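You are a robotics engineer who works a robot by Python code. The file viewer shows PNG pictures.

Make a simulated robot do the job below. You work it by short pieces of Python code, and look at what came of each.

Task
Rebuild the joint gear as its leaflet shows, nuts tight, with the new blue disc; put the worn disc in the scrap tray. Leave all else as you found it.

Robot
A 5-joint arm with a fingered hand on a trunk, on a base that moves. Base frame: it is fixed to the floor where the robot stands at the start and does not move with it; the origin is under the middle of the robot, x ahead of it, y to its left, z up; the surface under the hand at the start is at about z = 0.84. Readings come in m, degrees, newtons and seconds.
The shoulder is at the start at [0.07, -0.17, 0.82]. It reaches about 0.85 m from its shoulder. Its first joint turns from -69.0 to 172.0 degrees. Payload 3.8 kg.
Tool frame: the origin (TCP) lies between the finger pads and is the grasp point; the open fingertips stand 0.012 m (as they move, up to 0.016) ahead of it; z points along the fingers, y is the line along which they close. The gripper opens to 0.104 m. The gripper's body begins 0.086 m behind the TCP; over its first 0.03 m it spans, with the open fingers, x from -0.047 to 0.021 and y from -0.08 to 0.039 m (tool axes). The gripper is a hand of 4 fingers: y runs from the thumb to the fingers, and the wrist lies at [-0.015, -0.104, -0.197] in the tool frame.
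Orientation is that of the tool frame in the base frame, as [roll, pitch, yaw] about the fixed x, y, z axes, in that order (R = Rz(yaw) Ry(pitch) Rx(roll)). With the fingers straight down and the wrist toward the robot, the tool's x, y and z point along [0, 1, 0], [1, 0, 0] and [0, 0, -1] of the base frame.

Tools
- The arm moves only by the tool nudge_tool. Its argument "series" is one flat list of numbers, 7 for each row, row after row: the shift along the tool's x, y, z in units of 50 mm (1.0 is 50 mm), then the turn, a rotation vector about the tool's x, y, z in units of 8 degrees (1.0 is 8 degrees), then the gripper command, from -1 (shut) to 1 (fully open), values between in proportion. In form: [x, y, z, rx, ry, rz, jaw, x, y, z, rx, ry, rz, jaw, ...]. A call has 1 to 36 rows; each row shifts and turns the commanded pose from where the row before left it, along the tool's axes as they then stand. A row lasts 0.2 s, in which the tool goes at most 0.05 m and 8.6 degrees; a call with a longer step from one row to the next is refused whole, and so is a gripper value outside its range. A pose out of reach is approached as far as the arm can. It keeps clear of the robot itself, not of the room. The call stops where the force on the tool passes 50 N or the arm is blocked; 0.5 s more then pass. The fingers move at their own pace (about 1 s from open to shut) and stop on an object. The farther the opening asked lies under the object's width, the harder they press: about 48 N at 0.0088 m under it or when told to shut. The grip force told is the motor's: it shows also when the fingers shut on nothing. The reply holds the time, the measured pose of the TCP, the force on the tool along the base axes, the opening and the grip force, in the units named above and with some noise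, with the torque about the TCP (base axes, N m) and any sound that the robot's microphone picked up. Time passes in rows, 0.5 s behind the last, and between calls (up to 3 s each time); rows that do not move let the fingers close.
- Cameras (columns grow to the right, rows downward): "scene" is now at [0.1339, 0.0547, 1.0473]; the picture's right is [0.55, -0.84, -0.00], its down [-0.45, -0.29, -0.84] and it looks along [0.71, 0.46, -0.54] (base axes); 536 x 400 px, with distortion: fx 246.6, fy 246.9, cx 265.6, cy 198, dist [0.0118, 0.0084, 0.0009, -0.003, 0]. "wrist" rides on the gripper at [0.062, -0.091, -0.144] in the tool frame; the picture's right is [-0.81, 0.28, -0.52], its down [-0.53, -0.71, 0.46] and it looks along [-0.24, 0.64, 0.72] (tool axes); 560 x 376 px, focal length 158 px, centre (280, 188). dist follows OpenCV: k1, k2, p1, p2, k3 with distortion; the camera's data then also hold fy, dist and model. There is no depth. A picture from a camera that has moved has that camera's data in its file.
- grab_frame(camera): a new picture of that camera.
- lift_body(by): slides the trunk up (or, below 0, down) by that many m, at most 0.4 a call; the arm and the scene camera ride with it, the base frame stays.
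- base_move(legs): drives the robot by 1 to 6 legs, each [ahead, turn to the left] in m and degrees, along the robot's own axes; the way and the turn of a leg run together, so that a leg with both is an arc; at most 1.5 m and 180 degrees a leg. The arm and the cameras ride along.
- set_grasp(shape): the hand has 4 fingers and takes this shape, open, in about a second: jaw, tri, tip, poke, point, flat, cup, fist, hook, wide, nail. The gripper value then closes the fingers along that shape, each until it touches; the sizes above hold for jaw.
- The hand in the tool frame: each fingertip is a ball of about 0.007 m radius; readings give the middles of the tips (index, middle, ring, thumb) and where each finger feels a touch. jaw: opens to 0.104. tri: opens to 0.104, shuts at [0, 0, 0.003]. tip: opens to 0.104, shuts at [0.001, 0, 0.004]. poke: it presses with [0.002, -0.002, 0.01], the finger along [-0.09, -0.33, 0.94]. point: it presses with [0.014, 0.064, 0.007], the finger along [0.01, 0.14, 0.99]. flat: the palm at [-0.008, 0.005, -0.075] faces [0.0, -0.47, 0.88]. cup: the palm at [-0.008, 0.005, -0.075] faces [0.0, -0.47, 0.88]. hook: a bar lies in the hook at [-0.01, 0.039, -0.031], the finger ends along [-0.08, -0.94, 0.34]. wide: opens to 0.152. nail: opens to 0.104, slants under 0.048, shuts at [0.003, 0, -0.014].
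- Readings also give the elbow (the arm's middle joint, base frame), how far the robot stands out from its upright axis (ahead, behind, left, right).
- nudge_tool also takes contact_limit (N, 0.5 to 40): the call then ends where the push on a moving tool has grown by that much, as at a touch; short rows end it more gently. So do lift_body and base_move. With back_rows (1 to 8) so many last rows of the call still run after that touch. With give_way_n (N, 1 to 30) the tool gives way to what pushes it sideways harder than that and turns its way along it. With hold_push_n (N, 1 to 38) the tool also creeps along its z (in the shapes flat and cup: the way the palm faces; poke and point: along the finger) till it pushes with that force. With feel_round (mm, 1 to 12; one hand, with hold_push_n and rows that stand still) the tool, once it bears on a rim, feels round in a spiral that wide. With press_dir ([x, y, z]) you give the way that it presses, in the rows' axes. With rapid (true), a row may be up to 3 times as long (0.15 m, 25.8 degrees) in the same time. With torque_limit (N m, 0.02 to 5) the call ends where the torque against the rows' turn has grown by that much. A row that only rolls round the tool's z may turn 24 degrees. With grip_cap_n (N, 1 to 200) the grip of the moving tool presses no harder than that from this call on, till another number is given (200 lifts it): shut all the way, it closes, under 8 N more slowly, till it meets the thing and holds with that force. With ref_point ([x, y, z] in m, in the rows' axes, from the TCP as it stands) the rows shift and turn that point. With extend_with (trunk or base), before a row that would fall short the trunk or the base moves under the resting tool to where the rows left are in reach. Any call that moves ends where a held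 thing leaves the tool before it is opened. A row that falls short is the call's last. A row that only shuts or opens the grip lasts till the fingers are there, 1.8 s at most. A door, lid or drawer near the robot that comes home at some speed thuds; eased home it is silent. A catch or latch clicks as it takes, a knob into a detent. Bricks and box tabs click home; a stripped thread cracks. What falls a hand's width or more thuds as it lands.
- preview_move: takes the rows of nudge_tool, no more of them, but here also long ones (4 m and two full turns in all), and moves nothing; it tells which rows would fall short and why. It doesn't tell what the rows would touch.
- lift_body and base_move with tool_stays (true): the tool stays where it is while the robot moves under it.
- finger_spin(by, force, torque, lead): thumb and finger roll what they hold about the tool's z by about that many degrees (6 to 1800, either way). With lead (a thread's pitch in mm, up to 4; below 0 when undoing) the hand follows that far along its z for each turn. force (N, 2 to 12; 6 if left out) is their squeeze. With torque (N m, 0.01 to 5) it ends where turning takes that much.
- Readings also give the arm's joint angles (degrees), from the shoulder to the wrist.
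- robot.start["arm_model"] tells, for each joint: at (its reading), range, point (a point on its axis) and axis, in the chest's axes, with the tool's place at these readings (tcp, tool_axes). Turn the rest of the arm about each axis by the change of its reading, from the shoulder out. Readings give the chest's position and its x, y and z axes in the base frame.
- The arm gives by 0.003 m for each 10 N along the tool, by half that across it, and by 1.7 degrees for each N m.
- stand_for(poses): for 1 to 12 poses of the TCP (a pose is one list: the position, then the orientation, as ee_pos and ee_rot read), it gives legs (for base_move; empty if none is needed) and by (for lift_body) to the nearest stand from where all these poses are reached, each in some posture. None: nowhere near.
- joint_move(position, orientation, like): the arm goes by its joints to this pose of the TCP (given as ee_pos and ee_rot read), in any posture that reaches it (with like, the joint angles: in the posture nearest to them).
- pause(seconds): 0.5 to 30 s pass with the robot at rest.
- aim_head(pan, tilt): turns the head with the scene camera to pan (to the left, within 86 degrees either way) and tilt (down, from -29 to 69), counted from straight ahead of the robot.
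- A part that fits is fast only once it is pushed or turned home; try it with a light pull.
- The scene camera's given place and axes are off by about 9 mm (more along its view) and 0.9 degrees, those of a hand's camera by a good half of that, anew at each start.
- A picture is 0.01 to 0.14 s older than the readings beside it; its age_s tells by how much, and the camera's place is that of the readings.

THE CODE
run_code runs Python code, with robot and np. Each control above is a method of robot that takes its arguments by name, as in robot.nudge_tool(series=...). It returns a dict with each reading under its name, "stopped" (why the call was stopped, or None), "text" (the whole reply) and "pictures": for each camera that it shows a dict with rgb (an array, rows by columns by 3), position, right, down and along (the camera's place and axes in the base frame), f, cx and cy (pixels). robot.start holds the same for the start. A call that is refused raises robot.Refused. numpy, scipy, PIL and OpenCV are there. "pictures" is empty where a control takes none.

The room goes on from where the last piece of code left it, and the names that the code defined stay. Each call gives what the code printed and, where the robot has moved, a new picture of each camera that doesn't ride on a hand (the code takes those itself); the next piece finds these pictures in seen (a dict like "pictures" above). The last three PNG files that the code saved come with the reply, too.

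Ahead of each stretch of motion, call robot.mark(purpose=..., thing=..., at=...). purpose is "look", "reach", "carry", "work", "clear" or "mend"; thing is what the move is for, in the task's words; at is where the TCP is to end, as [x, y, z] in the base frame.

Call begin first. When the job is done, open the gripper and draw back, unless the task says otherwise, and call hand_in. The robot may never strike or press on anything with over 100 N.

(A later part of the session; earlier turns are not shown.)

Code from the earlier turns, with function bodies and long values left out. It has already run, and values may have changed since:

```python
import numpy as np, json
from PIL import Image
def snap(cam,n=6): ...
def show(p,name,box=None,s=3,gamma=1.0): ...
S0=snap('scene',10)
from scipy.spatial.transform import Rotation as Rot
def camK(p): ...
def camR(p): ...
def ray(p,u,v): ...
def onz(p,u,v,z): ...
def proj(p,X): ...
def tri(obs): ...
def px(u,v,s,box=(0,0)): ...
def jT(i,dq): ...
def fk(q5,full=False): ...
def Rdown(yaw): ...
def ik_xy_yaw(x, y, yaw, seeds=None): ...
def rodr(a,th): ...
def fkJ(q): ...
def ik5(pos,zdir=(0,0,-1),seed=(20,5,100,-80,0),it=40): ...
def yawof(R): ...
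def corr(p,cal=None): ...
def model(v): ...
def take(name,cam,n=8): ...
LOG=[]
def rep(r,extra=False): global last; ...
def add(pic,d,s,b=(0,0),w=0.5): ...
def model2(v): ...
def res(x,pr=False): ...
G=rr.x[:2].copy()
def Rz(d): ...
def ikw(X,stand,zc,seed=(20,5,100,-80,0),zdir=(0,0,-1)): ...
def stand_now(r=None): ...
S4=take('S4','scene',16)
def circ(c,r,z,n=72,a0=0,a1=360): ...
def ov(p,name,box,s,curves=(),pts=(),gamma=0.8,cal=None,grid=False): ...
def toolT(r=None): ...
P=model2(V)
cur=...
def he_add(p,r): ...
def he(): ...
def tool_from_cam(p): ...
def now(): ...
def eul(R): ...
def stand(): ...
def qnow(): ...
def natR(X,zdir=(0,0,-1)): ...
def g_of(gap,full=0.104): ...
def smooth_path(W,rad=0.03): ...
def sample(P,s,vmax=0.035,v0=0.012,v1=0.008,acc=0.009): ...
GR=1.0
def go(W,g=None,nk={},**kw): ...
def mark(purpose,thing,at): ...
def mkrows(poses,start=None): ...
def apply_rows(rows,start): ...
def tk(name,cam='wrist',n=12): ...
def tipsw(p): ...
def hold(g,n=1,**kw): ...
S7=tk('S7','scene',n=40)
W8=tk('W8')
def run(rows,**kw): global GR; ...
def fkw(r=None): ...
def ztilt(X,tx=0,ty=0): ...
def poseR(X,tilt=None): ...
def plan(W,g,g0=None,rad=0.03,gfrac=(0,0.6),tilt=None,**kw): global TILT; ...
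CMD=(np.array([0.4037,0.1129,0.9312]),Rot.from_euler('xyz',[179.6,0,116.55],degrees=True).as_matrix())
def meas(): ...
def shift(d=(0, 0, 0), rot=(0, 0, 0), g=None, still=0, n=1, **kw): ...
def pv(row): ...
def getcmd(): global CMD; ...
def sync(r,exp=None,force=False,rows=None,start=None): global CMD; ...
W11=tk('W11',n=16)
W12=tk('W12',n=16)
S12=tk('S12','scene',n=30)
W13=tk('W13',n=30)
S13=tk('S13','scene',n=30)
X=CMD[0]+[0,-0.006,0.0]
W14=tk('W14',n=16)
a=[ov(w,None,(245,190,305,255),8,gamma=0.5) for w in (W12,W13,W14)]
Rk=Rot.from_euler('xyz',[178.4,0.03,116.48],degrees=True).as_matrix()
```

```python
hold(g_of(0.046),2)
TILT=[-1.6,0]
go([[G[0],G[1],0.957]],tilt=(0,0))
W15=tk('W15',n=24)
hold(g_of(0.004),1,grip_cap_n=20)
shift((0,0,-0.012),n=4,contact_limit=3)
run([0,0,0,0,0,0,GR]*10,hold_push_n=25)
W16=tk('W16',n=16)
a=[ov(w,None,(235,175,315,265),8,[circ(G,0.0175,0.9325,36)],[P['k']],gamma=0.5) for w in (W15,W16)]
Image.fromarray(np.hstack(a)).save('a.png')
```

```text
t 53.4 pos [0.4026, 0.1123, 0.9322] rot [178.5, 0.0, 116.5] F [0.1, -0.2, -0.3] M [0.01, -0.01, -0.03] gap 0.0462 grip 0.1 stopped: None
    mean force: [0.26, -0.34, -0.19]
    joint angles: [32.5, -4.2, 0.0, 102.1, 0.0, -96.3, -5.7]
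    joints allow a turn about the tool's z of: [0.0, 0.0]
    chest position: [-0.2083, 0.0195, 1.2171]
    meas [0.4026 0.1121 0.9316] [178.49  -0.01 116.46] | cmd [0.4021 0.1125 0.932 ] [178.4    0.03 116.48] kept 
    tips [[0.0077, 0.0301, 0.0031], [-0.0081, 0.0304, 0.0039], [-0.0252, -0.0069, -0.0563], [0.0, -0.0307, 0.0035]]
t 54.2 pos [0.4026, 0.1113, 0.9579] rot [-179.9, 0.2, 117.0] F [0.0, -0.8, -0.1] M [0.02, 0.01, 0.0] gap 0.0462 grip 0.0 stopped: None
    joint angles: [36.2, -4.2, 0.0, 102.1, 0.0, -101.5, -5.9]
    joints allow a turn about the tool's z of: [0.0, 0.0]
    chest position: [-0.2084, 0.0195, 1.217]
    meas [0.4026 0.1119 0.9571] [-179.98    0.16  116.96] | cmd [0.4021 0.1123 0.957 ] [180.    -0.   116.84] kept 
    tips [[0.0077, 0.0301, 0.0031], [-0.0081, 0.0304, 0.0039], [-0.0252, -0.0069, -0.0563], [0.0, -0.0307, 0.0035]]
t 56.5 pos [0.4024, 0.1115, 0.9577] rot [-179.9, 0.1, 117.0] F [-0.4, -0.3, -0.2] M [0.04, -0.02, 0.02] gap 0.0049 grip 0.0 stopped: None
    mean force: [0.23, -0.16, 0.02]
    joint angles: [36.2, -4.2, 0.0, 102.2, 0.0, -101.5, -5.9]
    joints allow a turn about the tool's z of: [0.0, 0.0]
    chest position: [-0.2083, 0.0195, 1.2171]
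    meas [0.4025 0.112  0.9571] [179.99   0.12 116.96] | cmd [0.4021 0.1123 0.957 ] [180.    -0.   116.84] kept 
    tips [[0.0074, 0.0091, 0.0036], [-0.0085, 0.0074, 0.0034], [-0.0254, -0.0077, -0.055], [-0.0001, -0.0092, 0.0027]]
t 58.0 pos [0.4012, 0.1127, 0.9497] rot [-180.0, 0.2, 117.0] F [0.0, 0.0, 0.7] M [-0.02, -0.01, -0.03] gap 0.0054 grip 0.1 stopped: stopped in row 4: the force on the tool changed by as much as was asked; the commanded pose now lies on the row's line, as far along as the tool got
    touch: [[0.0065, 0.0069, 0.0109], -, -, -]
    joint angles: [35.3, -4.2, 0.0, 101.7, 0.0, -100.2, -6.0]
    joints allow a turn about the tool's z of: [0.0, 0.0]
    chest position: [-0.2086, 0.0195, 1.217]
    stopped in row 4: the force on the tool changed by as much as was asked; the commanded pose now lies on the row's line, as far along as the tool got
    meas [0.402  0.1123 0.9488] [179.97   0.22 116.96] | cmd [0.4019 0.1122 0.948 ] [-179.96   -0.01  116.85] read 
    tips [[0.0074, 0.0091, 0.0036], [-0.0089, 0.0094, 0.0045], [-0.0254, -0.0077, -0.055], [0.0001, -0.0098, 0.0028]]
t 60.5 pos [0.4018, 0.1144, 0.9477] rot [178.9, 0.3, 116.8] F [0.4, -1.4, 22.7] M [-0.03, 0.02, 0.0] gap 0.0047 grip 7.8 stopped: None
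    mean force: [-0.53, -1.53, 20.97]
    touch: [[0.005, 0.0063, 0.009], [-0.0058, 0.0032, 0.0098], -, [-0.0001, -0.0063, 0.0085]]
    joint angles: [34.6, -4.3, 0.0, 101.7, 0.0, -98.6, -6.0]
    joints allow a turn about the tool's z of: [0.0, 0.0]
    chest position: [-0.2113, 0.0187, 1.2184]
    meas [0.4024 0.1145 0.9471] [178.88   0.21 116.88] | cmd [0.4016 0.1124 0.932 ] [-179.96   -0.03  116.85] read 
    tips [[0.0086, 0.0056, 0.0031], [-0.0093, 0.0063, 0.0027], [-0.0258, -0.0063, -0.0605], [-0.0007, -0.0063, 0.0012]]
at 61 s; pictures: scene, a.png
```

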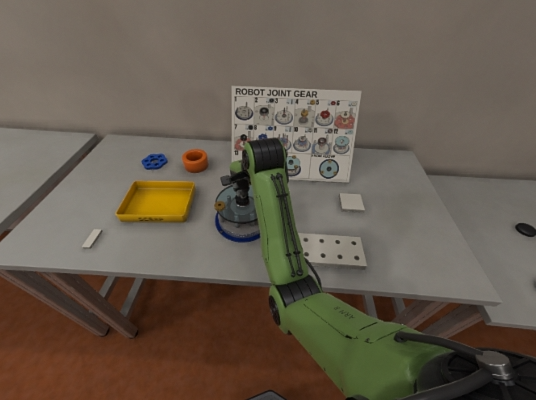

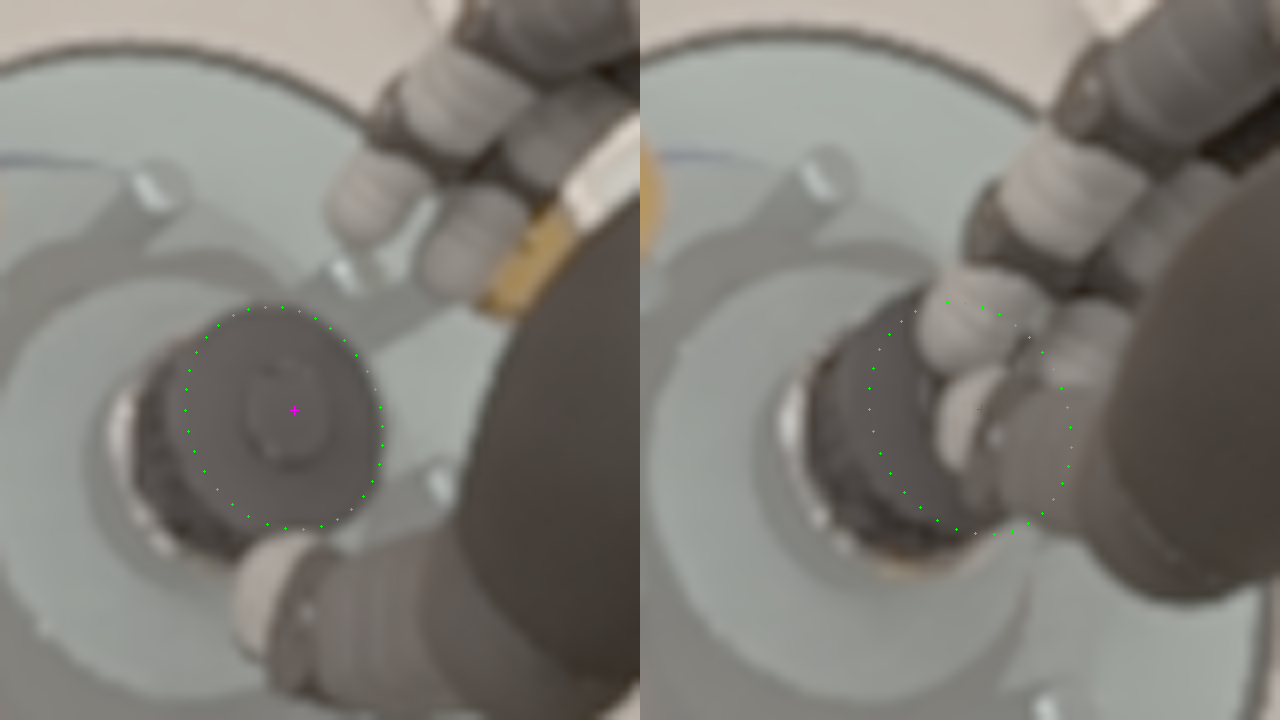

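```python
mark('reach','knob of the joint gear',[G[0],G[1],0.932])
shift((0,0,0.025),n=2,g=GR)
go([[G[0],G[1],0.9575]],g_of(0.05))
go([[G[0],G[1],0.9322]],tilt=(-1.8,0),vmax=0.012)
hold(-1,4,grip_cap_n=8)
mark('work','knob of the joint gear',[G[0],G[1],0.955])
shift((0,0,0.008),n=8,contact_limit=3)
```

```text
t 61.8 pos [0.4017, 0.1126, 0.9571] rot [179.9, 0.1, 117.0] F [0.7, -0.1, -0.1] M [0.0, -0.04, 0.01] gap 0.0026 grip 0.0 stopped: stopped in row 2: the held thing left the tool; the commanded pose is now the measured one
    joint angles: [36.1, -4.3, 0.0, 102.4, 0.0, -101.6, -5.9]
    joints allow a turn about the tool's z of: [0.0, 0.0]
    chest position: [-0.2095, 0.0195, 1.2185]
    stopped in row 2: the held thing left the tool; the commanded pose is now the measured one
    meas [0.4011 0.1127 0.9573] [179.86   0.06 116.96] | cmd [0.4011 0.1128 0.957 ] [179.87   0.1  117.  ] read 
    tips [[0.0091, 0.0088, 0.0044], [-0.0098, 0.0087, 0.004], [-0.0249, -0.0066, -0.0564], [0.0, -0.0103, 0.0028]]
t 62.5 pos [0.4012, 0.1114, 0.9569] rot [179.9, 0.2, 117.0] F [0.4, -0.3, 0.4] M [0.0, 0.01, 0.03] gap 0.0419 grip 0.1 stopped: None
    joint angles: [36.2, -4.2, 0.0, 102.1, 0.0, -101.5, -5.9]
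    joints allow a turn about the tool's z of: [0.0, 0.0]
    chest position: [-0.2094, 0.0195, 1.2185]
    meas [0.4017 0.1121 0.9575] [179.91   0.15 116.97] | cmd [0.4021 0.1123 0.9575] [180.     0.   116.74] kept 
    tips [[0.0087, 0.0324, 0.004], [-0.0094, 0.0326, 0.0043], [-0.0256, -0.0071, -0.0545], [0.0004, -0.032, 0.0036]]
t 63.4 pos [0.4024, 0.1115, 0.9329] rot [178.5, 0.1, 116.6] F [0.9, 0.7, 0.8] M [0.03, -0.01, 0.02] gap 0.0467 grip 0.1 stopped: None
    joint angles: [32.5, -4.2, 0.0, 102.2, 0.0, -96.3, -5.8]
    joints allow a turn about the tool's z of: [0.0, 0.0]
    chest position: [-0.2094, 0.0195, 1.2185]
    meas [0.4024 0.112  0.9325] [178.41   0.1  116.54] | cmd [0.4021 0.1123 0.9322] [178.2   -0.01 116.41] kept 
    tips [[0.0087, 0.0324, 0.004], [-0.0094, 0.0326, 0.0043], [-0.0256, -0.0071, -0.0545], [-0.0002, -0.033, 0.0031]]
t 65.3 pos [0.4025, 0.1112, 0.9327] rot [178.5, 0.1, 116.6] F [0.7, -0.2, 0.2] M [0.0, 0.01, 0.02] gap 0.0263 grip 6.9 stopped: None
    mean force: [0.22, -0.01, -0.16]
    touch: [[0.0081, 0.0178, 0.0025], [-0.006, 0.0153, 0.0043], -, [0.0014, -0.0161, 0.0011]]
    joint angles: [32.5, -4.2, 0.0, 102.2, 0.0, -96.3, -5.8]
    joints allow a turn about the tool's z of: [0.0, 0.0]
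    chest position: [-0.2094, 0.0194, 1.2185]
    meas [0.4025 0.1118 0.9324] [178.39   0.1  116.53] | cmd [0.4021 0.1123 0.9322] [178.2   -0.01 116.41] kept 
    tips [[0.0089, 0.0221, 0.0043], [-0.0078, 0.0199, 0.0035], [-0.0243, -0.007, -0.0609], [-0.0004, -0.021, 0.0029]]
t 67.2 pos [0.4025, 0.111, 0.9399] rot [178.5, 0.1, 116.6] F [0.4, 0.0, -1.4] M [0.02, -0.02, 0.01] gap 0.026 grip 8.2 stopped: None
    touch: [[0.009, 0.0166, 0.0034], [-0.0064, 0.0157, 0.0058], -, [0.0009, -0.0159, 0.0009]]
    joint angles: [33.3, -4.2, 0.0, 102.7, 0.0, -97.6, -5.8]
    joints allow a turn about the tool's z of: [0.0, 0.0]
    chest position: [-0.2093, 0.0196, 1.2185]
    meas [0.4023 0.1122 0.9401] [178.4    0.08 116.57] | cmd [0.4021 0.1123 0.9402] [178.2   -0.01 116.41] kept 
    tips [[0.0089, 0.0221, 0.0043], [-0.0093, 0.0196, 0.004], [-0.0248, -0.0038, -0.0661], [-0.0004, -0.021, 0.0029]]
at 67 s; pictures: scene
```

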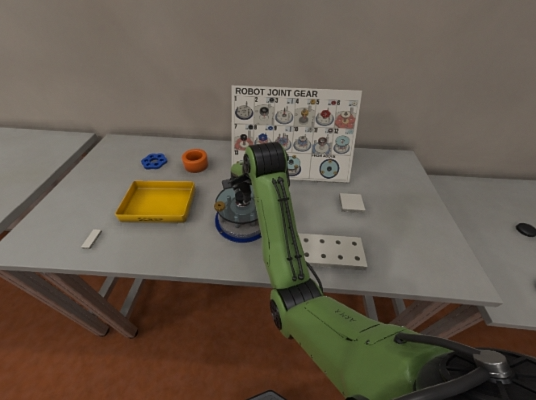

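```python
shift((0,0,0.013),n=3,still=8)
d=CMD[1][:,1]*0.007;d[2]=0
shift(d,n=5,still=6,contact_limit=5)
W17=tk('W17',n=30);S17=tk('S17','scene',n=30)
ov(W17,'a.png',(235,185,315,265),10,gamma=0.5)
ov(S17,'b.png',(225,178,260,213),22,gamma=0.5)
```

```text
t 69.5 pos [0.4029, 0.113, 0.954] rot [178.3, 0.1, 116.6] F [0.6, 0.2, -1.1] M [-0.01, -0.01, 0.02] gap 0.0262 grip 8.1 stopped: None
    mean force: [0.12, 0.0, -0.83]
    touch: [[0.0077, 0.0178, 0.0027], [-0.0062, 0.0162, 0.007], -, [0.0011, -0.0159, 0.0009]]
    joint angles: [34.7, -4.2, 0.0, 103.3, 0.0, -99.6, -5.7]
    joints allow a turn about the tool's z of: [0.0, 0.0]
    chest position: [-0.2093, 0.0195, 1.2185]
    meas [0.4023 0.1123 0.9533] [178.38   0.07 116.58] | cmd [0.4021 0.1123 0.9532] [178.2   -0.01 116.41] kept 
    tips [[0.0089, 0.0221, 0.0043], [-0.0084, 0.019, 0.0046], [-0.0248, -0.0038, -0.0661], [-0.0004, -0.021, 0.0029]]
t 71.9 pos [0.4069, 0.1148, 0.953] rot [178.7, 0.1, 116.5] F [-4.0, -3.2, 0.5] M [-0.06, 0.11, -0.02] gap 0.0262 grip 7.6 stopped: None
    mean force: [-3.68, -2.75, -0.69]
    touch: [[0.0079, 0.0162, 0.0012], [-0.0064, 0.0139, 0.0019], -, [0.0002, -0.0172, 0.0034]]
    joint angles: [35.6, -4.2, 0.0, 101.7, 0.0, -99.2, -5.6]
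    joints allow a turn about the tool's z of: [0.0, 0.0]
    chest position: [-0.2095, 0.019, 1.218]
    meas [0.4066 0.1143 0.9534] [178.7    0.05 116.59] | cmd [0.4083 0.1154 0.9532] [178.2   -0.01 116.41] kept 
    tips [[0.0077, 0.0201, 0.0037], [-0.0081, 0.0186, 0.0034], [-0.0248, -0.0038, -0.0661], [-0.0008, -0.0226, 0.0031]]
at 72 s; pictures: scene, a.png, b.png
```

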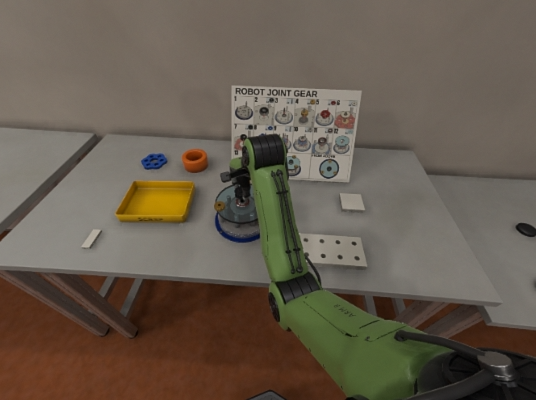

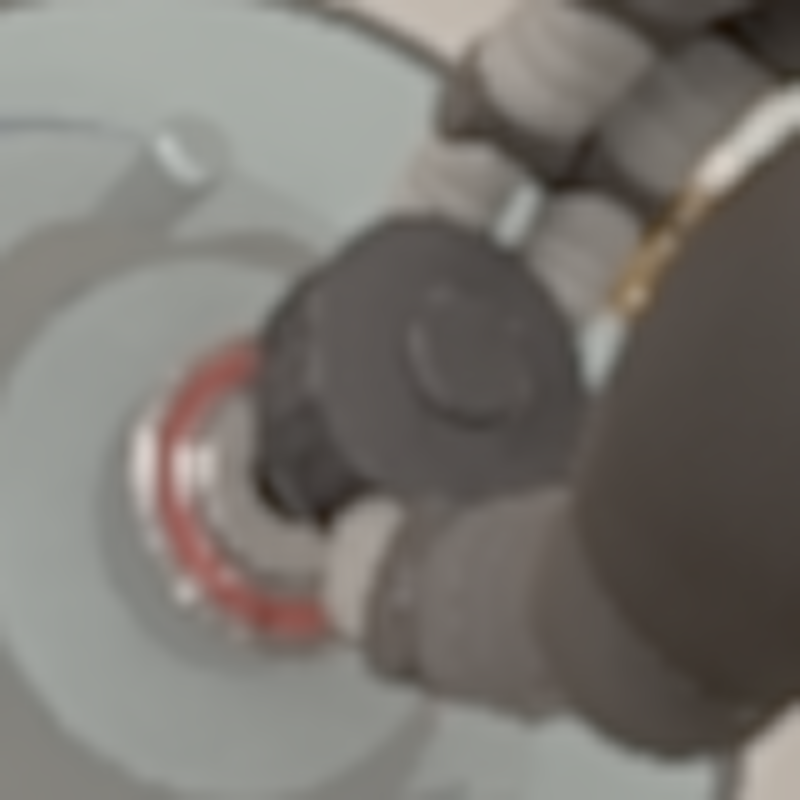

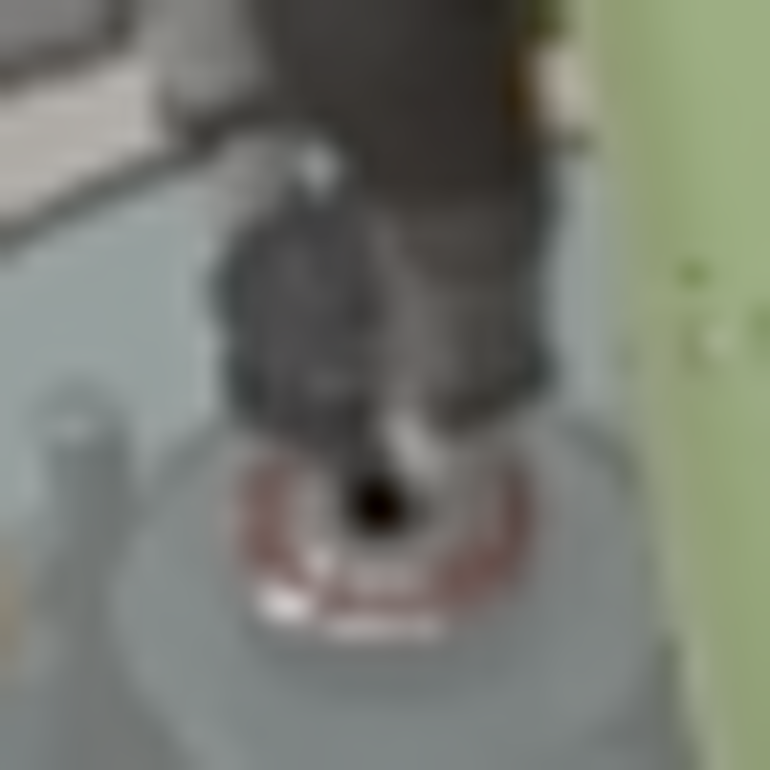

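```python
def loads(r=None):
    r=r or last;R=CMD[1];F=np.array(r.get('mean force',r['wrist_force']));M=np.array(r['moment'])
    print('    tool F',np.round(R.T@F,2),'tool M',np.round(R.T@M,3))
mark('mend','knob of the joint gear',[0.408,0.115,0.968])
shift(rot=(1.5,0,0),still=5);loads()
```

```text
t 73.2 pos [0.4073, 0.1148, 0.9533] rot [179.7, 0.0, 116.5] F [-3.4, -3.2, -0.2] M [-0.03, 0.04, 0.04] gap 0.0255 grip 7.7 stopped: None
    mean force: [-3.39, -2.63, -1.0]
    touch: [[0.0082, 0.0156, 0.0018], [-0.0052, 0.0138, 0.0015], -, [0.0012, -0.0172, 0.0021]]
    joint angles: [36.3, -4.2, 0.0, 100.8, 0.0, -100.0, -5.5]
    joints allow a turn about the tool's z of: [0.0, 0.0]
    chest position: [-0.2093, 0.0191, 1.218]
    meas [0.4069 0.1145 0.9536] [179.69  -0.03 116.53] | cmd [0.4083 0.1154 0.9532] [179.7   -0.01 116.41] kept 
    tips [[0.0077, 0.0201, 0.0037], [-0.0078, 0.0178, 0.0033], [-0.0248, -0.0038, -0.0661], [0.0001, -0.022, 0.0031]]
    tool F [-0.85 -4.21  0.98] tool M [ 0.049 -0.009 -0.04 ]
at 73 s; pictures: scene
```

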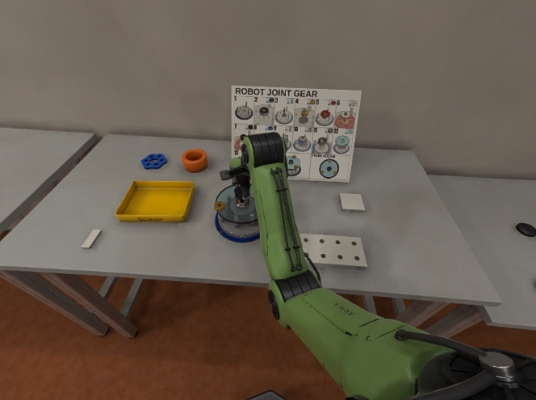

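```python
shift(rot=(0.6,0,0))
d=CMD[1][:,1]*0.0004;d[2]=0.007
shift(d,n=4,still=3);loads()
```

```text
t 73.6 pos [0.4074, 0.1149, 0.9533] rot [-179.8, -0.1, 116.6] F [-3.2, -3.5, -0.9] M [-0.07, 0.03, 0.05] gap 0.0255 grip 8.3 stopped: None
    touch: [[0.0077, 0.0161, 0.0019], [-0.0065, 0.0146, 0.0028], -, [0.0009, -0.0177, 0.0021]]
    joint angles: [36.6, -4.2, 0.0, 100.4, 0.0, -100.4, -5.4]
    joints allow a turn about the tool's z of: [0.0, 0.0]
    chest position: [-0.2093, 0.019, 1.218]
    meas [0.4071 0.1146 0.9531] [-179.82   -0.15  116.58] | cmd [0.4083 0.1154 0.9532] [-179.7    -0.01  116.41] kept 
    tips [[0.0077, 0.0201, 0.0037], [-0.0078, 0.0178, 0.0033], [-0.0248, -0.0038, -0.0661], [0.0001, -0.022, 0.0031]]
t 75.0 pos [0.408, 0.1158, 0.9598] rot [-179.5, 0.0, 116.5] F [-3.6, -0.9, -3.9] M [-0.05, 0.07, 0.0] gap 0.0253 grip 8.3 stopped: None
    mean force: [-2.72, -2.19, -3.86]
    touch: [[0.0078, 0.0173, 0.0016], [-0.0076, 0.015, 0.0013], -, [0.0013, -0.0177, 0.0017]]
    joint angles: [37.5, -4.1, 0.0, 100.4, 0.0, -101.5, -5.3]
    joints allow a turn about the tool's z of: [0.0, 0.0]
    chest position: [-0.2095, 0.0187, 1.2182]
    meas [0.4078 0.1147 0.9599] [-179.57   -0.06  116.49] | cmd [0.4087 0.1155 0.9602] [-179.7    -0.01  116.41] kept 
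    tips [[0.0082, 0.0213, 0.0035], [-0.0078, 0.0178, 0.0033], [-0.0248, -0.0038, -0.0661], [0.0001, -0.022, 0.0031]]
    tool F [-0.75 -3.39  3.88] tool M [ 0.085 -0.014  0.   ]
at 75 s; pictures: scene
```

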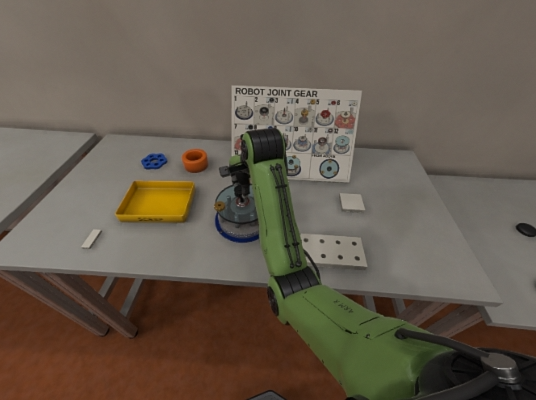

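```python
W18=tk('W18',n=30);S18=tk('S18','scene',n=30)
ov(W18,'a.png',(170,140,350,320),7.5,cur[:2],[P[k] for k in P if k[0] in 'n'],gamma=0.6)
a=[ov(w,None,(222,178,262,222),12,gamma=0.5) for w in (S4,S17,S18)]
Image.fromarray(np.hstack(a)).save('b.png')
show(S0,'c.png',box=(385,115,435,175),s=18,gamma=0.6)
```

```text
at 75 s; pictures: a.png, b.png, c.png
```

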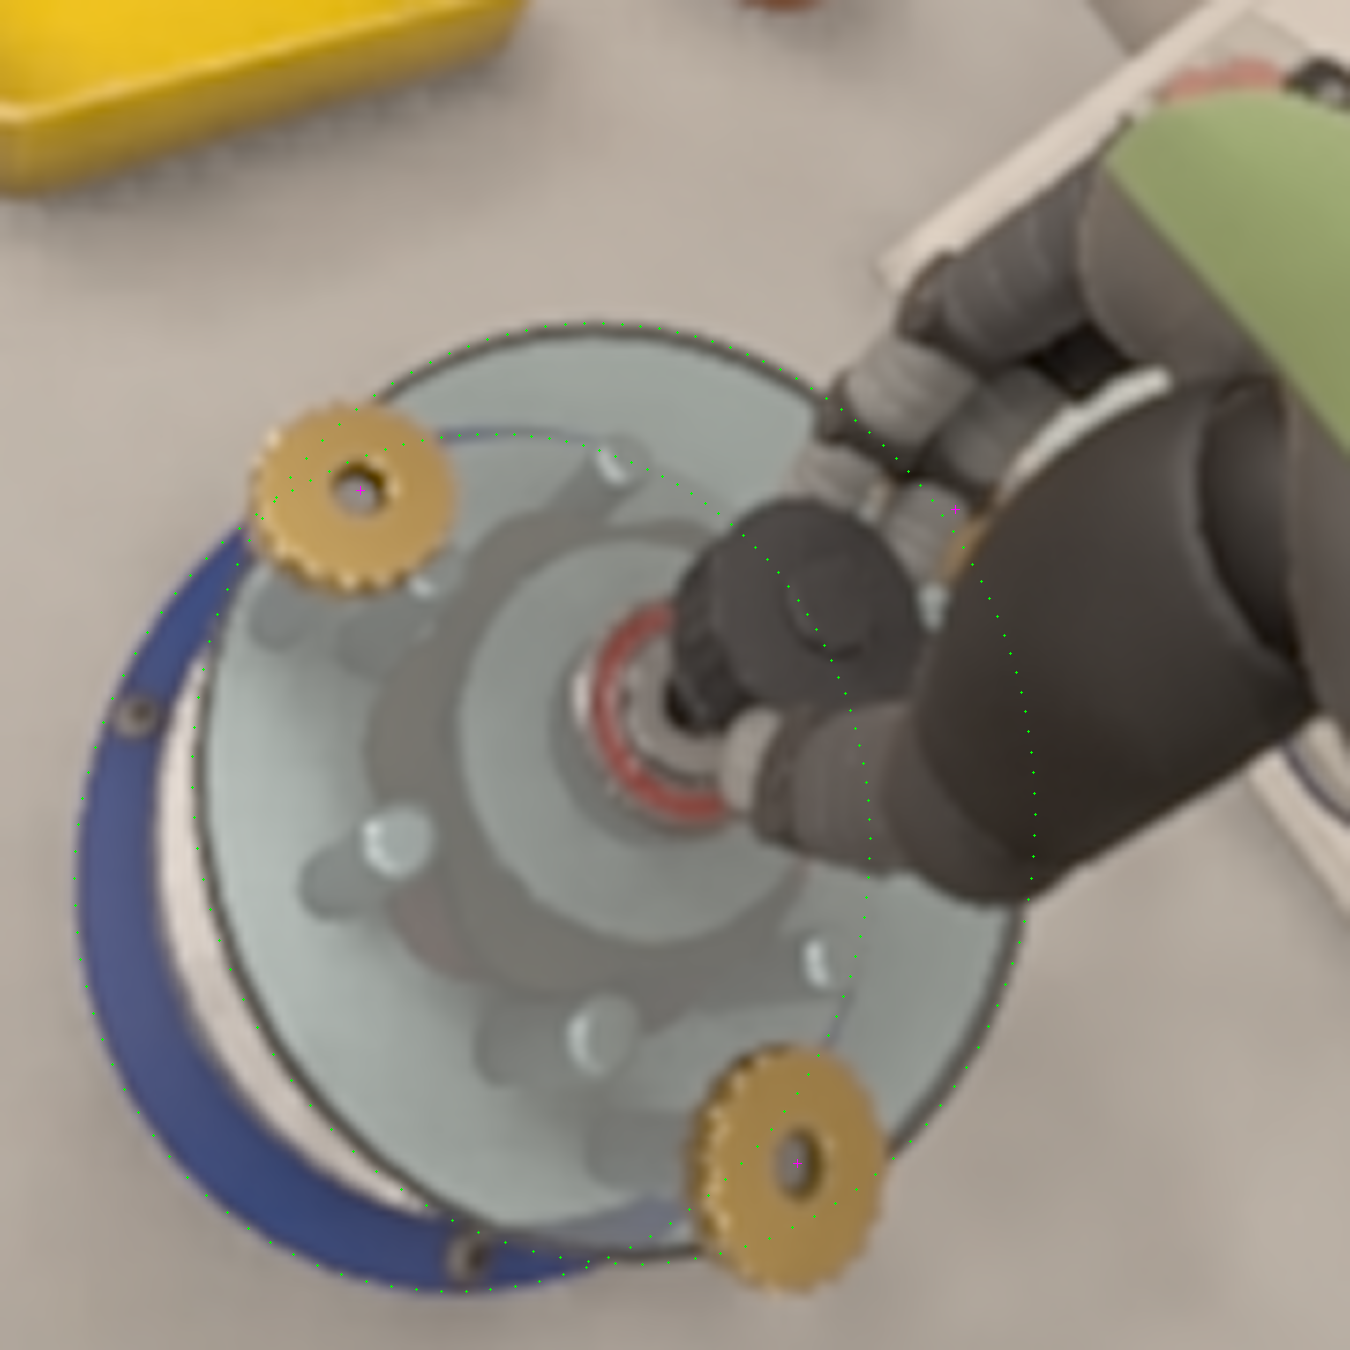

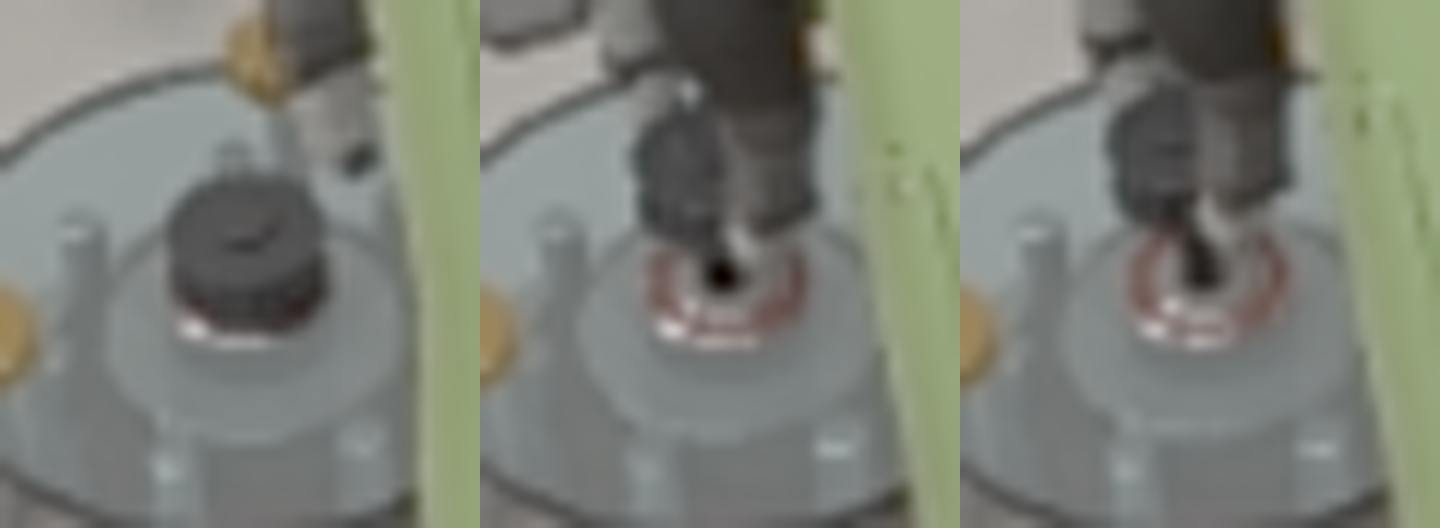

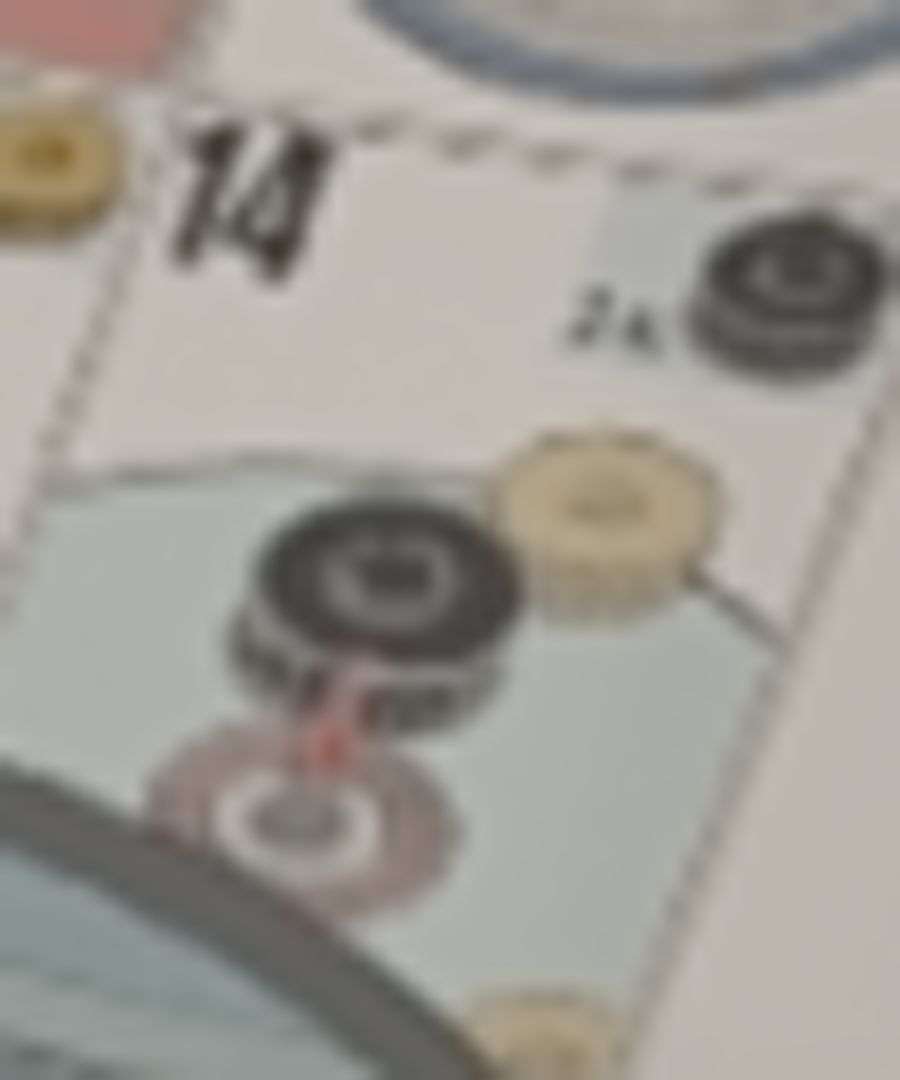

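```python
TILT=[0.3,0]
mark('mend','shaft and knob of the joint gear',[G[0],G[1],0.939])
X=np.array([0.4025,0.1124,0.9595])
run(mkrows([((CMD[0]+X)/2,poseR(X,[-0.9,0]),-1),(X,poseR(X,[-2,0]),-1)])+[0,0,0,0,0,0,-1]*4);loads();TILT=[-2,0]
shift((0,0,-0.020),n=7,still=3,contact_limit=5);loads()
```

```text
t 76.3 pos [0.4028, 0.112, 0.9596] rot [178.0, 0.1, 116.6] F [1.0, -0.2, -0.2] M [-0.02, -0.03, 0.0] gap 0.0249 grip 8.3 stopped: None
    mean force: [0.79, -0.16, -0.37]
    touch: [[0.0076, 0.0171, 0.0012], [-0.0049, 0.0156, 0.0059], -, [0.0008, -0.0165, 0.0011]]
    joint angles: [35.2, -4.2, 0.0, 103.9, 0.0, -100.3, -5.6]
    joints allow a turn about the tool's z of: [0.0, 0.0]
    chest position: [-0.2092, 0.0191, 1.2182]
    meas [0.4028 0.1118 0.9595] [177.99   0.07 116.53] | cmd [0.4025 0.1124 0.9595] [178.    -0.01 116.61] kept 
    tips [[0.0082, 0.0213, 0.0035], [-0.0079, 0.0207, 0.0037], [-0.0248, -0.0038, -0.0661], [-0.0006, -0.0211, 0.0029]]
    tool F [-0.5   0.62  0.39] tool M [-0.018 -0.031 -0.001]
t 78.4 pos [0.4027, 0.1115, 0.9458] rot [178.2, 0.1, 116.5] F [-0.1, 0.2, -1.6] M [0.0, -0.01, 0.01] gap 0.0253 grip 7.9 stopped: stopped in row 8: the force on the tool changed by as much as was asked; the commanded pose now lies on the row's line, as far along as the tool got
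    touch: [[0.0082, 0.0178, 0.0025], [-0.0062, 0.0165, 0.0041], -, [0.0009, -0.0163, 0.002]]
    joint angles: [33.8, -4.2, 0.0, 103.0, 0.0, -98.1, -5.7]
    joints allow a turn about the tool's z of: [0.0, 0.0]
    chest position: [-0.2097, 0.019, 1.2181]
    stopped in row 8: the force on the tool changed by as much as was asked; the commanded pose now lies on the row's line, as far along as the tool got
    meas [0.4026 0.1117 0.9457] [178.15   0.09 116.49] | cmd [0.4029 0.1123 0.9455] [177.97   0.1  116.5 ] read 
    tips [[0.0083, 0.0217, 0.0041], [-0.0095, 0.0191, 0.0036], [-0.0248, -0.0038, -0.0661], [-0.0006, -0.0211, 0.0029]]
    tool F [ 0.23 -0.06  1.6 ] tool M [-0.009 -0.004 -0.01 ]
at 78 s; pictures: scene
```

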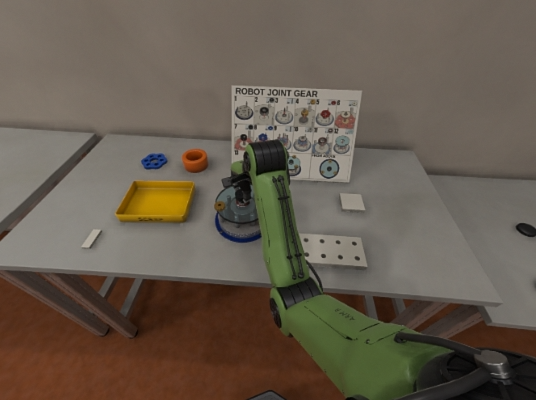

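```python
rep(robot.pause(seconds=1.5));loads()
W19=tk('W19',n=20)
a=[ov(w,None,(245,190,305,255),8,gamma=0.5) for w in (W8,W11,W19)]
Image.fromarray(np.hstack(a)).save('a.png')
```

```text
t 79.9 pos [0.4036, 0.112, 0.9456] rot [178.2, 0.1, 116.5] F [-0.4, -0.9, -1.8] M [0.01, -0.02, 0.02] gap 0.0253 grip 7.6 stopped: None
    mean force: [0.07, 0.2, -0.87]
    touch: [[0.0079, 0.0178, 0.0037], [-0.0062, 0.0153, 0.0041], -, [0.0009, -0.0159, 0.0025]]
    joint angles: [33.7, -4.2, 0.0, 103.0, 0.0, -98.0, -5.7]
    chest position: [-0.2094, 0.0191, 1.2182]
    tool F [0.15 0.12 0.87] tool M [-0.022  0.001 -0.02 ]
at 80 s; pictures: scene, a.png
```

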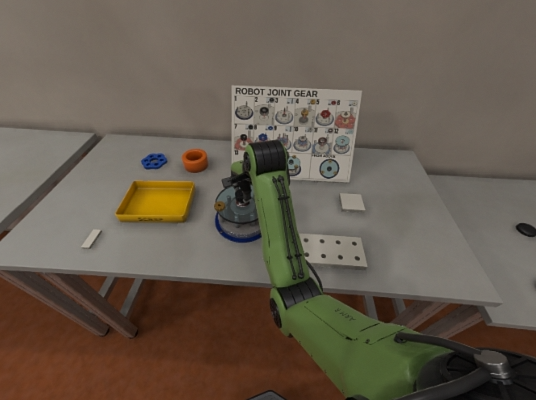

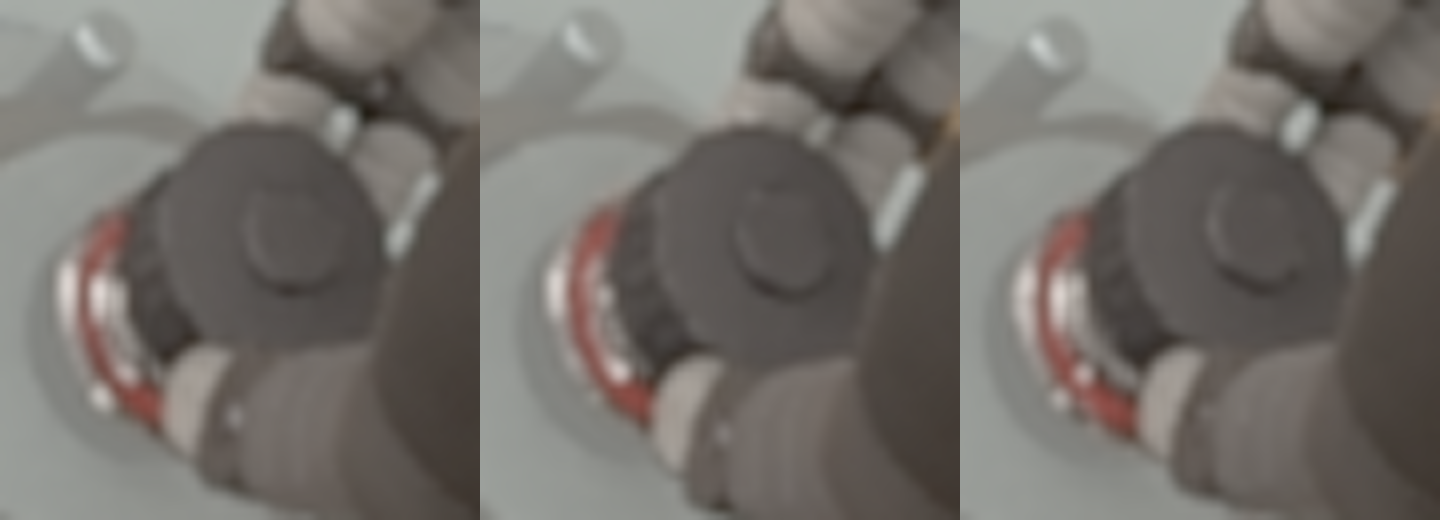

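```python
shift((0,0.0005,-0.001),still=6,hold_push_n=4);loads()
```

```text
t 81.5 pos [0.4034, 0.1113, 0.9384] rot [178.2, 0.1, 116.5] F [-1.0, -0.7, 0.5] M [0.01, 0.0, 0.03] gap 0.0253 grip 8.4 stopped: None
    mean force: [-0.49, -0.13, 0.04]
    touch: [[0.0072, 0.0165, 0.0028], [-0.0053, 0.0163, 0.004], -, [0.0011, -0.0165, 0.0016]]
    joint angles: [33.0, -4.2, 0.0, 102.5, 0.0, -96.9, -5.7]
    joints allow a turn about the tool's z of: [0.0, 0.0]
    chest position: [-0.2096, 0.0189, 1.2182]
    meas [0.4032 0.1117 0.9381] [178.17   0.06 116.49] | cmd [0.4032 0.1127 0.9375] [177.96   0.07 116.49] read 
    tips [[0.0083, 0.0217, 0.0041], [-0.0095, 0.0191, 0.0036], [-0.0248, -0.0038, -0.0661], [-0.0009, -0.0213, 0.0033]]
    tool F [ 0.1  -0.49 -0.06] tool M [-0.004  0.01  -0.03 ]
at 82 s; pictures: scene
```

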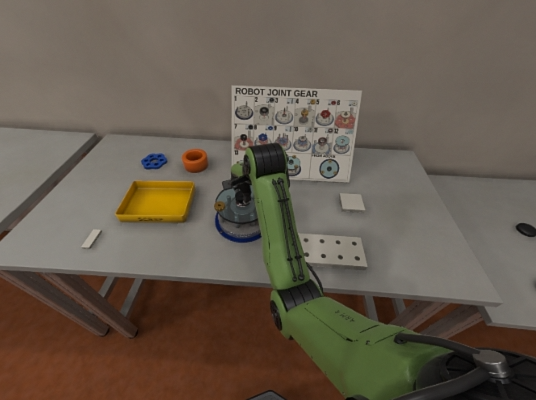

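```python
def ydir(): 
    d=CMD[1][:,1].copy();d[2]=0;return d/np.linalg.norm(d)
mark('work','knob of the joint gear',[0.408,0.115,0.956])
shift(ydir()*0.007,rot=(2.5,0,0),n=4,still=5,grip_cap_n=25);loads()
```

```text
t 83.4 pos [0.4069, 0.1137, 0.9367] rot [-179.7, 0.1, 116.7] F [-5.2, -3.8, -2.4] M [0.0, -0.14, 0.04] gap 0.0227 grip 25.0 stopped: None
    mean force: [-5.62, -4.42, -1.53]
    touch: [[0.0081, 0.0159, 0.0024], [-0.0035, 0.0149, 0.0087], -, [0.0003, -0.0184, 0.0013]]
    joint angles: [34.9, -4.1, 0.0, 99.5, 0.0, -97.8, -5.8]
    joints allow a turn about the tool's z of: [0.0, 0.0]
    chest position: [-0.2097, 0.0188, 1.2187]
    meas [0.4073 0.1134 0.9374] [-179.78    0.11  116.71] | cmd [0.4093 0.1157 0.9376] [-179.55    0.1   116.49] read 
    tips [[0.0086, 0.0188, 0.0032], [-0.0075, 0.0177, 0.0037], [-0.0256, -0.0041, -0.0658], [-0.0012, -0.0225, 0.0034]]
    tool F [-1.45 -6.99  1.59] tool M [-0.125 -0.063 -0.039]
at 83 s; pictures: scene
```

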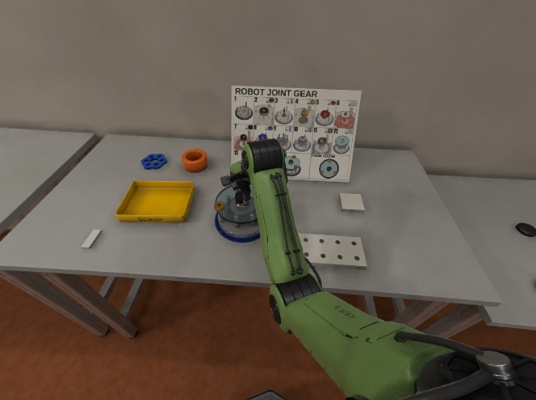

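```python
def xdir(): 
    d=CMD[1][:,0].copy();d[2]=0;return d/np.linalg.norm(d)
shift(-xdir()*0.0015+ydir()*0.001,rot=(-1.4,0,0),still=4);loads()
```

```text
t 84.5 pos [0.4072, 0.1136, 0.9367] rot [179.4, 0.3, 116.7] F [-7.0, -3.7, -1.8] M [-0.02, 0.05, 0.05] gap 0.0212 grip 25.3 stopped: None
    mean force: [-7.7, -4.6, -1.09]
    touch: [[0.0088, 0.0145, 0.0016], [-0.0048, 0.0137, 0.0088], -, [0.0015, -0.0182, 0.0022]]
    joint angles: [34.4, -4.0, 0.0, 100.0, 0.0, -97.1, -6.0]
    joints allow a turn about the tool's z of: [0.0, 0.0]
    chest position: [-0.2101, 0.0189, 1.2187]
    meas [0.407  0.1132 0.9371] [179.45   0.29 116.74] | cmd [0.411  0.1148 0.9376] [179.06   0.13 116.45] read 
    tips [[0.0086, 0.0188, 0.0032], [-0.0087, 0.017, 0.0046], [-0.0256, -0.0041, -0.0658], [0.0005, -0.0218, 0.0028]]
    tool F [-0.69 -8.96  0.94] tool M [ 0.054  0.005 -0.05 ]
at 85 s; pictures: scene
```

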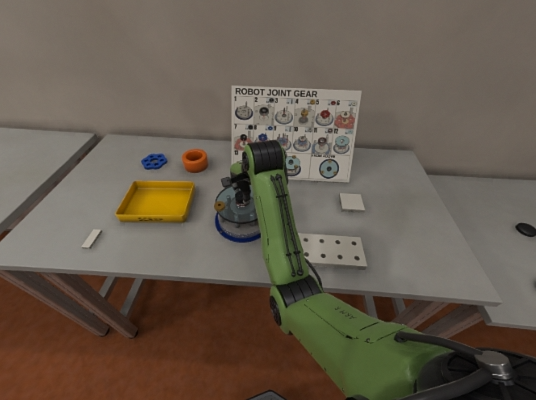

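```python
shift(ydir()*0.0003+[0,0,0.008],n=4,still=3);loads()
shift(ydir()*0.0003+[0,0,0.007],n=4,still=3);loads()
```

```text
t 86.1 pos [0.4076, 0.1125, 0.9378] rot [179.9, 0.3, 116.8] F [-8.2, -4.5, -9.8] M [-0.05, -0.05, 0.06] gap 0.0212 grip 25.3 stopped: None
    mean force: [-8.55, -5.28, -10.82]
    touch: [[0.0079, 0.0147, 0.0018], [-0.005, 0.0144, 0.0091], -, [0.0004, -0.0191, 0.0013]]
    joint angles: [34.9, -4.1, 0.0, 99.9, 0.0, -97.9, -5.9]
    joints allow a turn about the tool's z of: [0.0, 0.0]
    chest position: [-0.2086, 0.0196, 1.2178]
    meas [0.4081 0.1134 0.9386] [179.91   0.23 116.81] | cmd [0.4111 0.1151 0.9456] [179.05   0.09 116.49] read 
    tips [[0.0087, 0.0185, 0.0027], [-0.0093, 0.0163, 0.0037], [-0.0256, -0.0041, -0.0658], [0.0013, -0.0231, 0.0041]]
    tool F [ -0.9  -10.19  10.65] tool M [-0.023 -0.066 -0.061]
t 87.6 pos [0.4082, 0.1141, 0.9456] rot [179.8, 0.3, 116.8] F [-6.9, -4.4, -7.9] M [-0.04, 0.04, 0.03] gap 0.0202 grip 24.9 stopped: None
    mean force: [-7.21, -4.28, -8.12]
    touch: [[0.0077, 0.0151, 0.0025], [-0.005, 0.0142, 0.0093], -, [0.0008, -0.0177, 0.0016]]
    joint angles: [35.8, -4.1, 0.0, 100.2, 0.0, -99.0, -5.8]
    joints allow a turn about the tool's z of: [0.0, 0.0]
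    chest position: [-0.2087, 0.0197, 1.2179]
    meas [0.408  0.114  0.9465] [179.79   0.19 116.75] | cmd [0.4114 0.1151 0.9524] [179.04   0.11 116.49] read 
    tips [[0.0089, 0.0182, 0.0044], [-0.0093, 0.0163, 0.0037], [-0.0256, -0.0041, -0.0658], [-0.0008, -0.0218, 0.0029]]
    tool F [-0.6  -8.5   7.98] tool M [ 0.054 -0.017 -0.03 ]
at 88 s; pictures: scene
```

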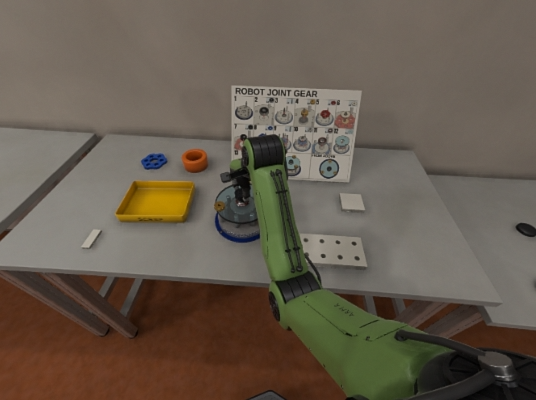

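```python
shift(ydir()*0.0003+[0,0,0.008],n=5,still=3);loads()
W20=tk('W20',n=20);S20=tk('S20','scene',n=30)
ov(W20,'a.png',(170,140,350,320),7.5,cur[:2],[P[k] for k in P if k[0] in 'n'],gamma=0.6)
a=[ov(w,None,(222,178,262,222),12,gamma=0.5) for w in (S4,S17,S20)]
Image.fromarray(np.hstack(a)).save('b.png')
```

```text
t 89.3 pos [0.4091, 0.1117, 0.9542] rot [179.9, 0.3, 116.8] F [-7.9, -3.7, -9.2] M [-0.08, 0.06, 0.0] gap 0.0202 grip 25.3 stopped: None
    mean force: [-7.97, -4.04, -9.14]
    touch: [[0.0074, 0.0156, 0.0007], [-0.0054, 0.0137, 0.0088], -, [0.0011, -0.0185, 0.0015]]
    joint angles: [36.8, -4.1, 0.0, 100.3, 0.0, -100.2, -5.7]
    joints allow a turn about the tool's z of: [0.0, 0.0]
    chest position: [-0.2087, 0.0197, 1.2179]
    meas [0.4092 0.1136 0.9541] [179.9    0.18 116.75] | cmd [0.4118 0.1154 0.9604] [179.04   0.11 116.47] read 
    tips [[0.0082, 0.0192, 0.0042], [-0.0093, 0.0163, 0.0037], [-0.0256, -0.0041, -0.0658], [-0.0008, -0.0218, 0.0029]]
    tool F [-0.05 -9.09  8.99] tool M [ 0.089 -0.045 -0.001]
at 89 s; pictures: scene, a.png, b.png
```

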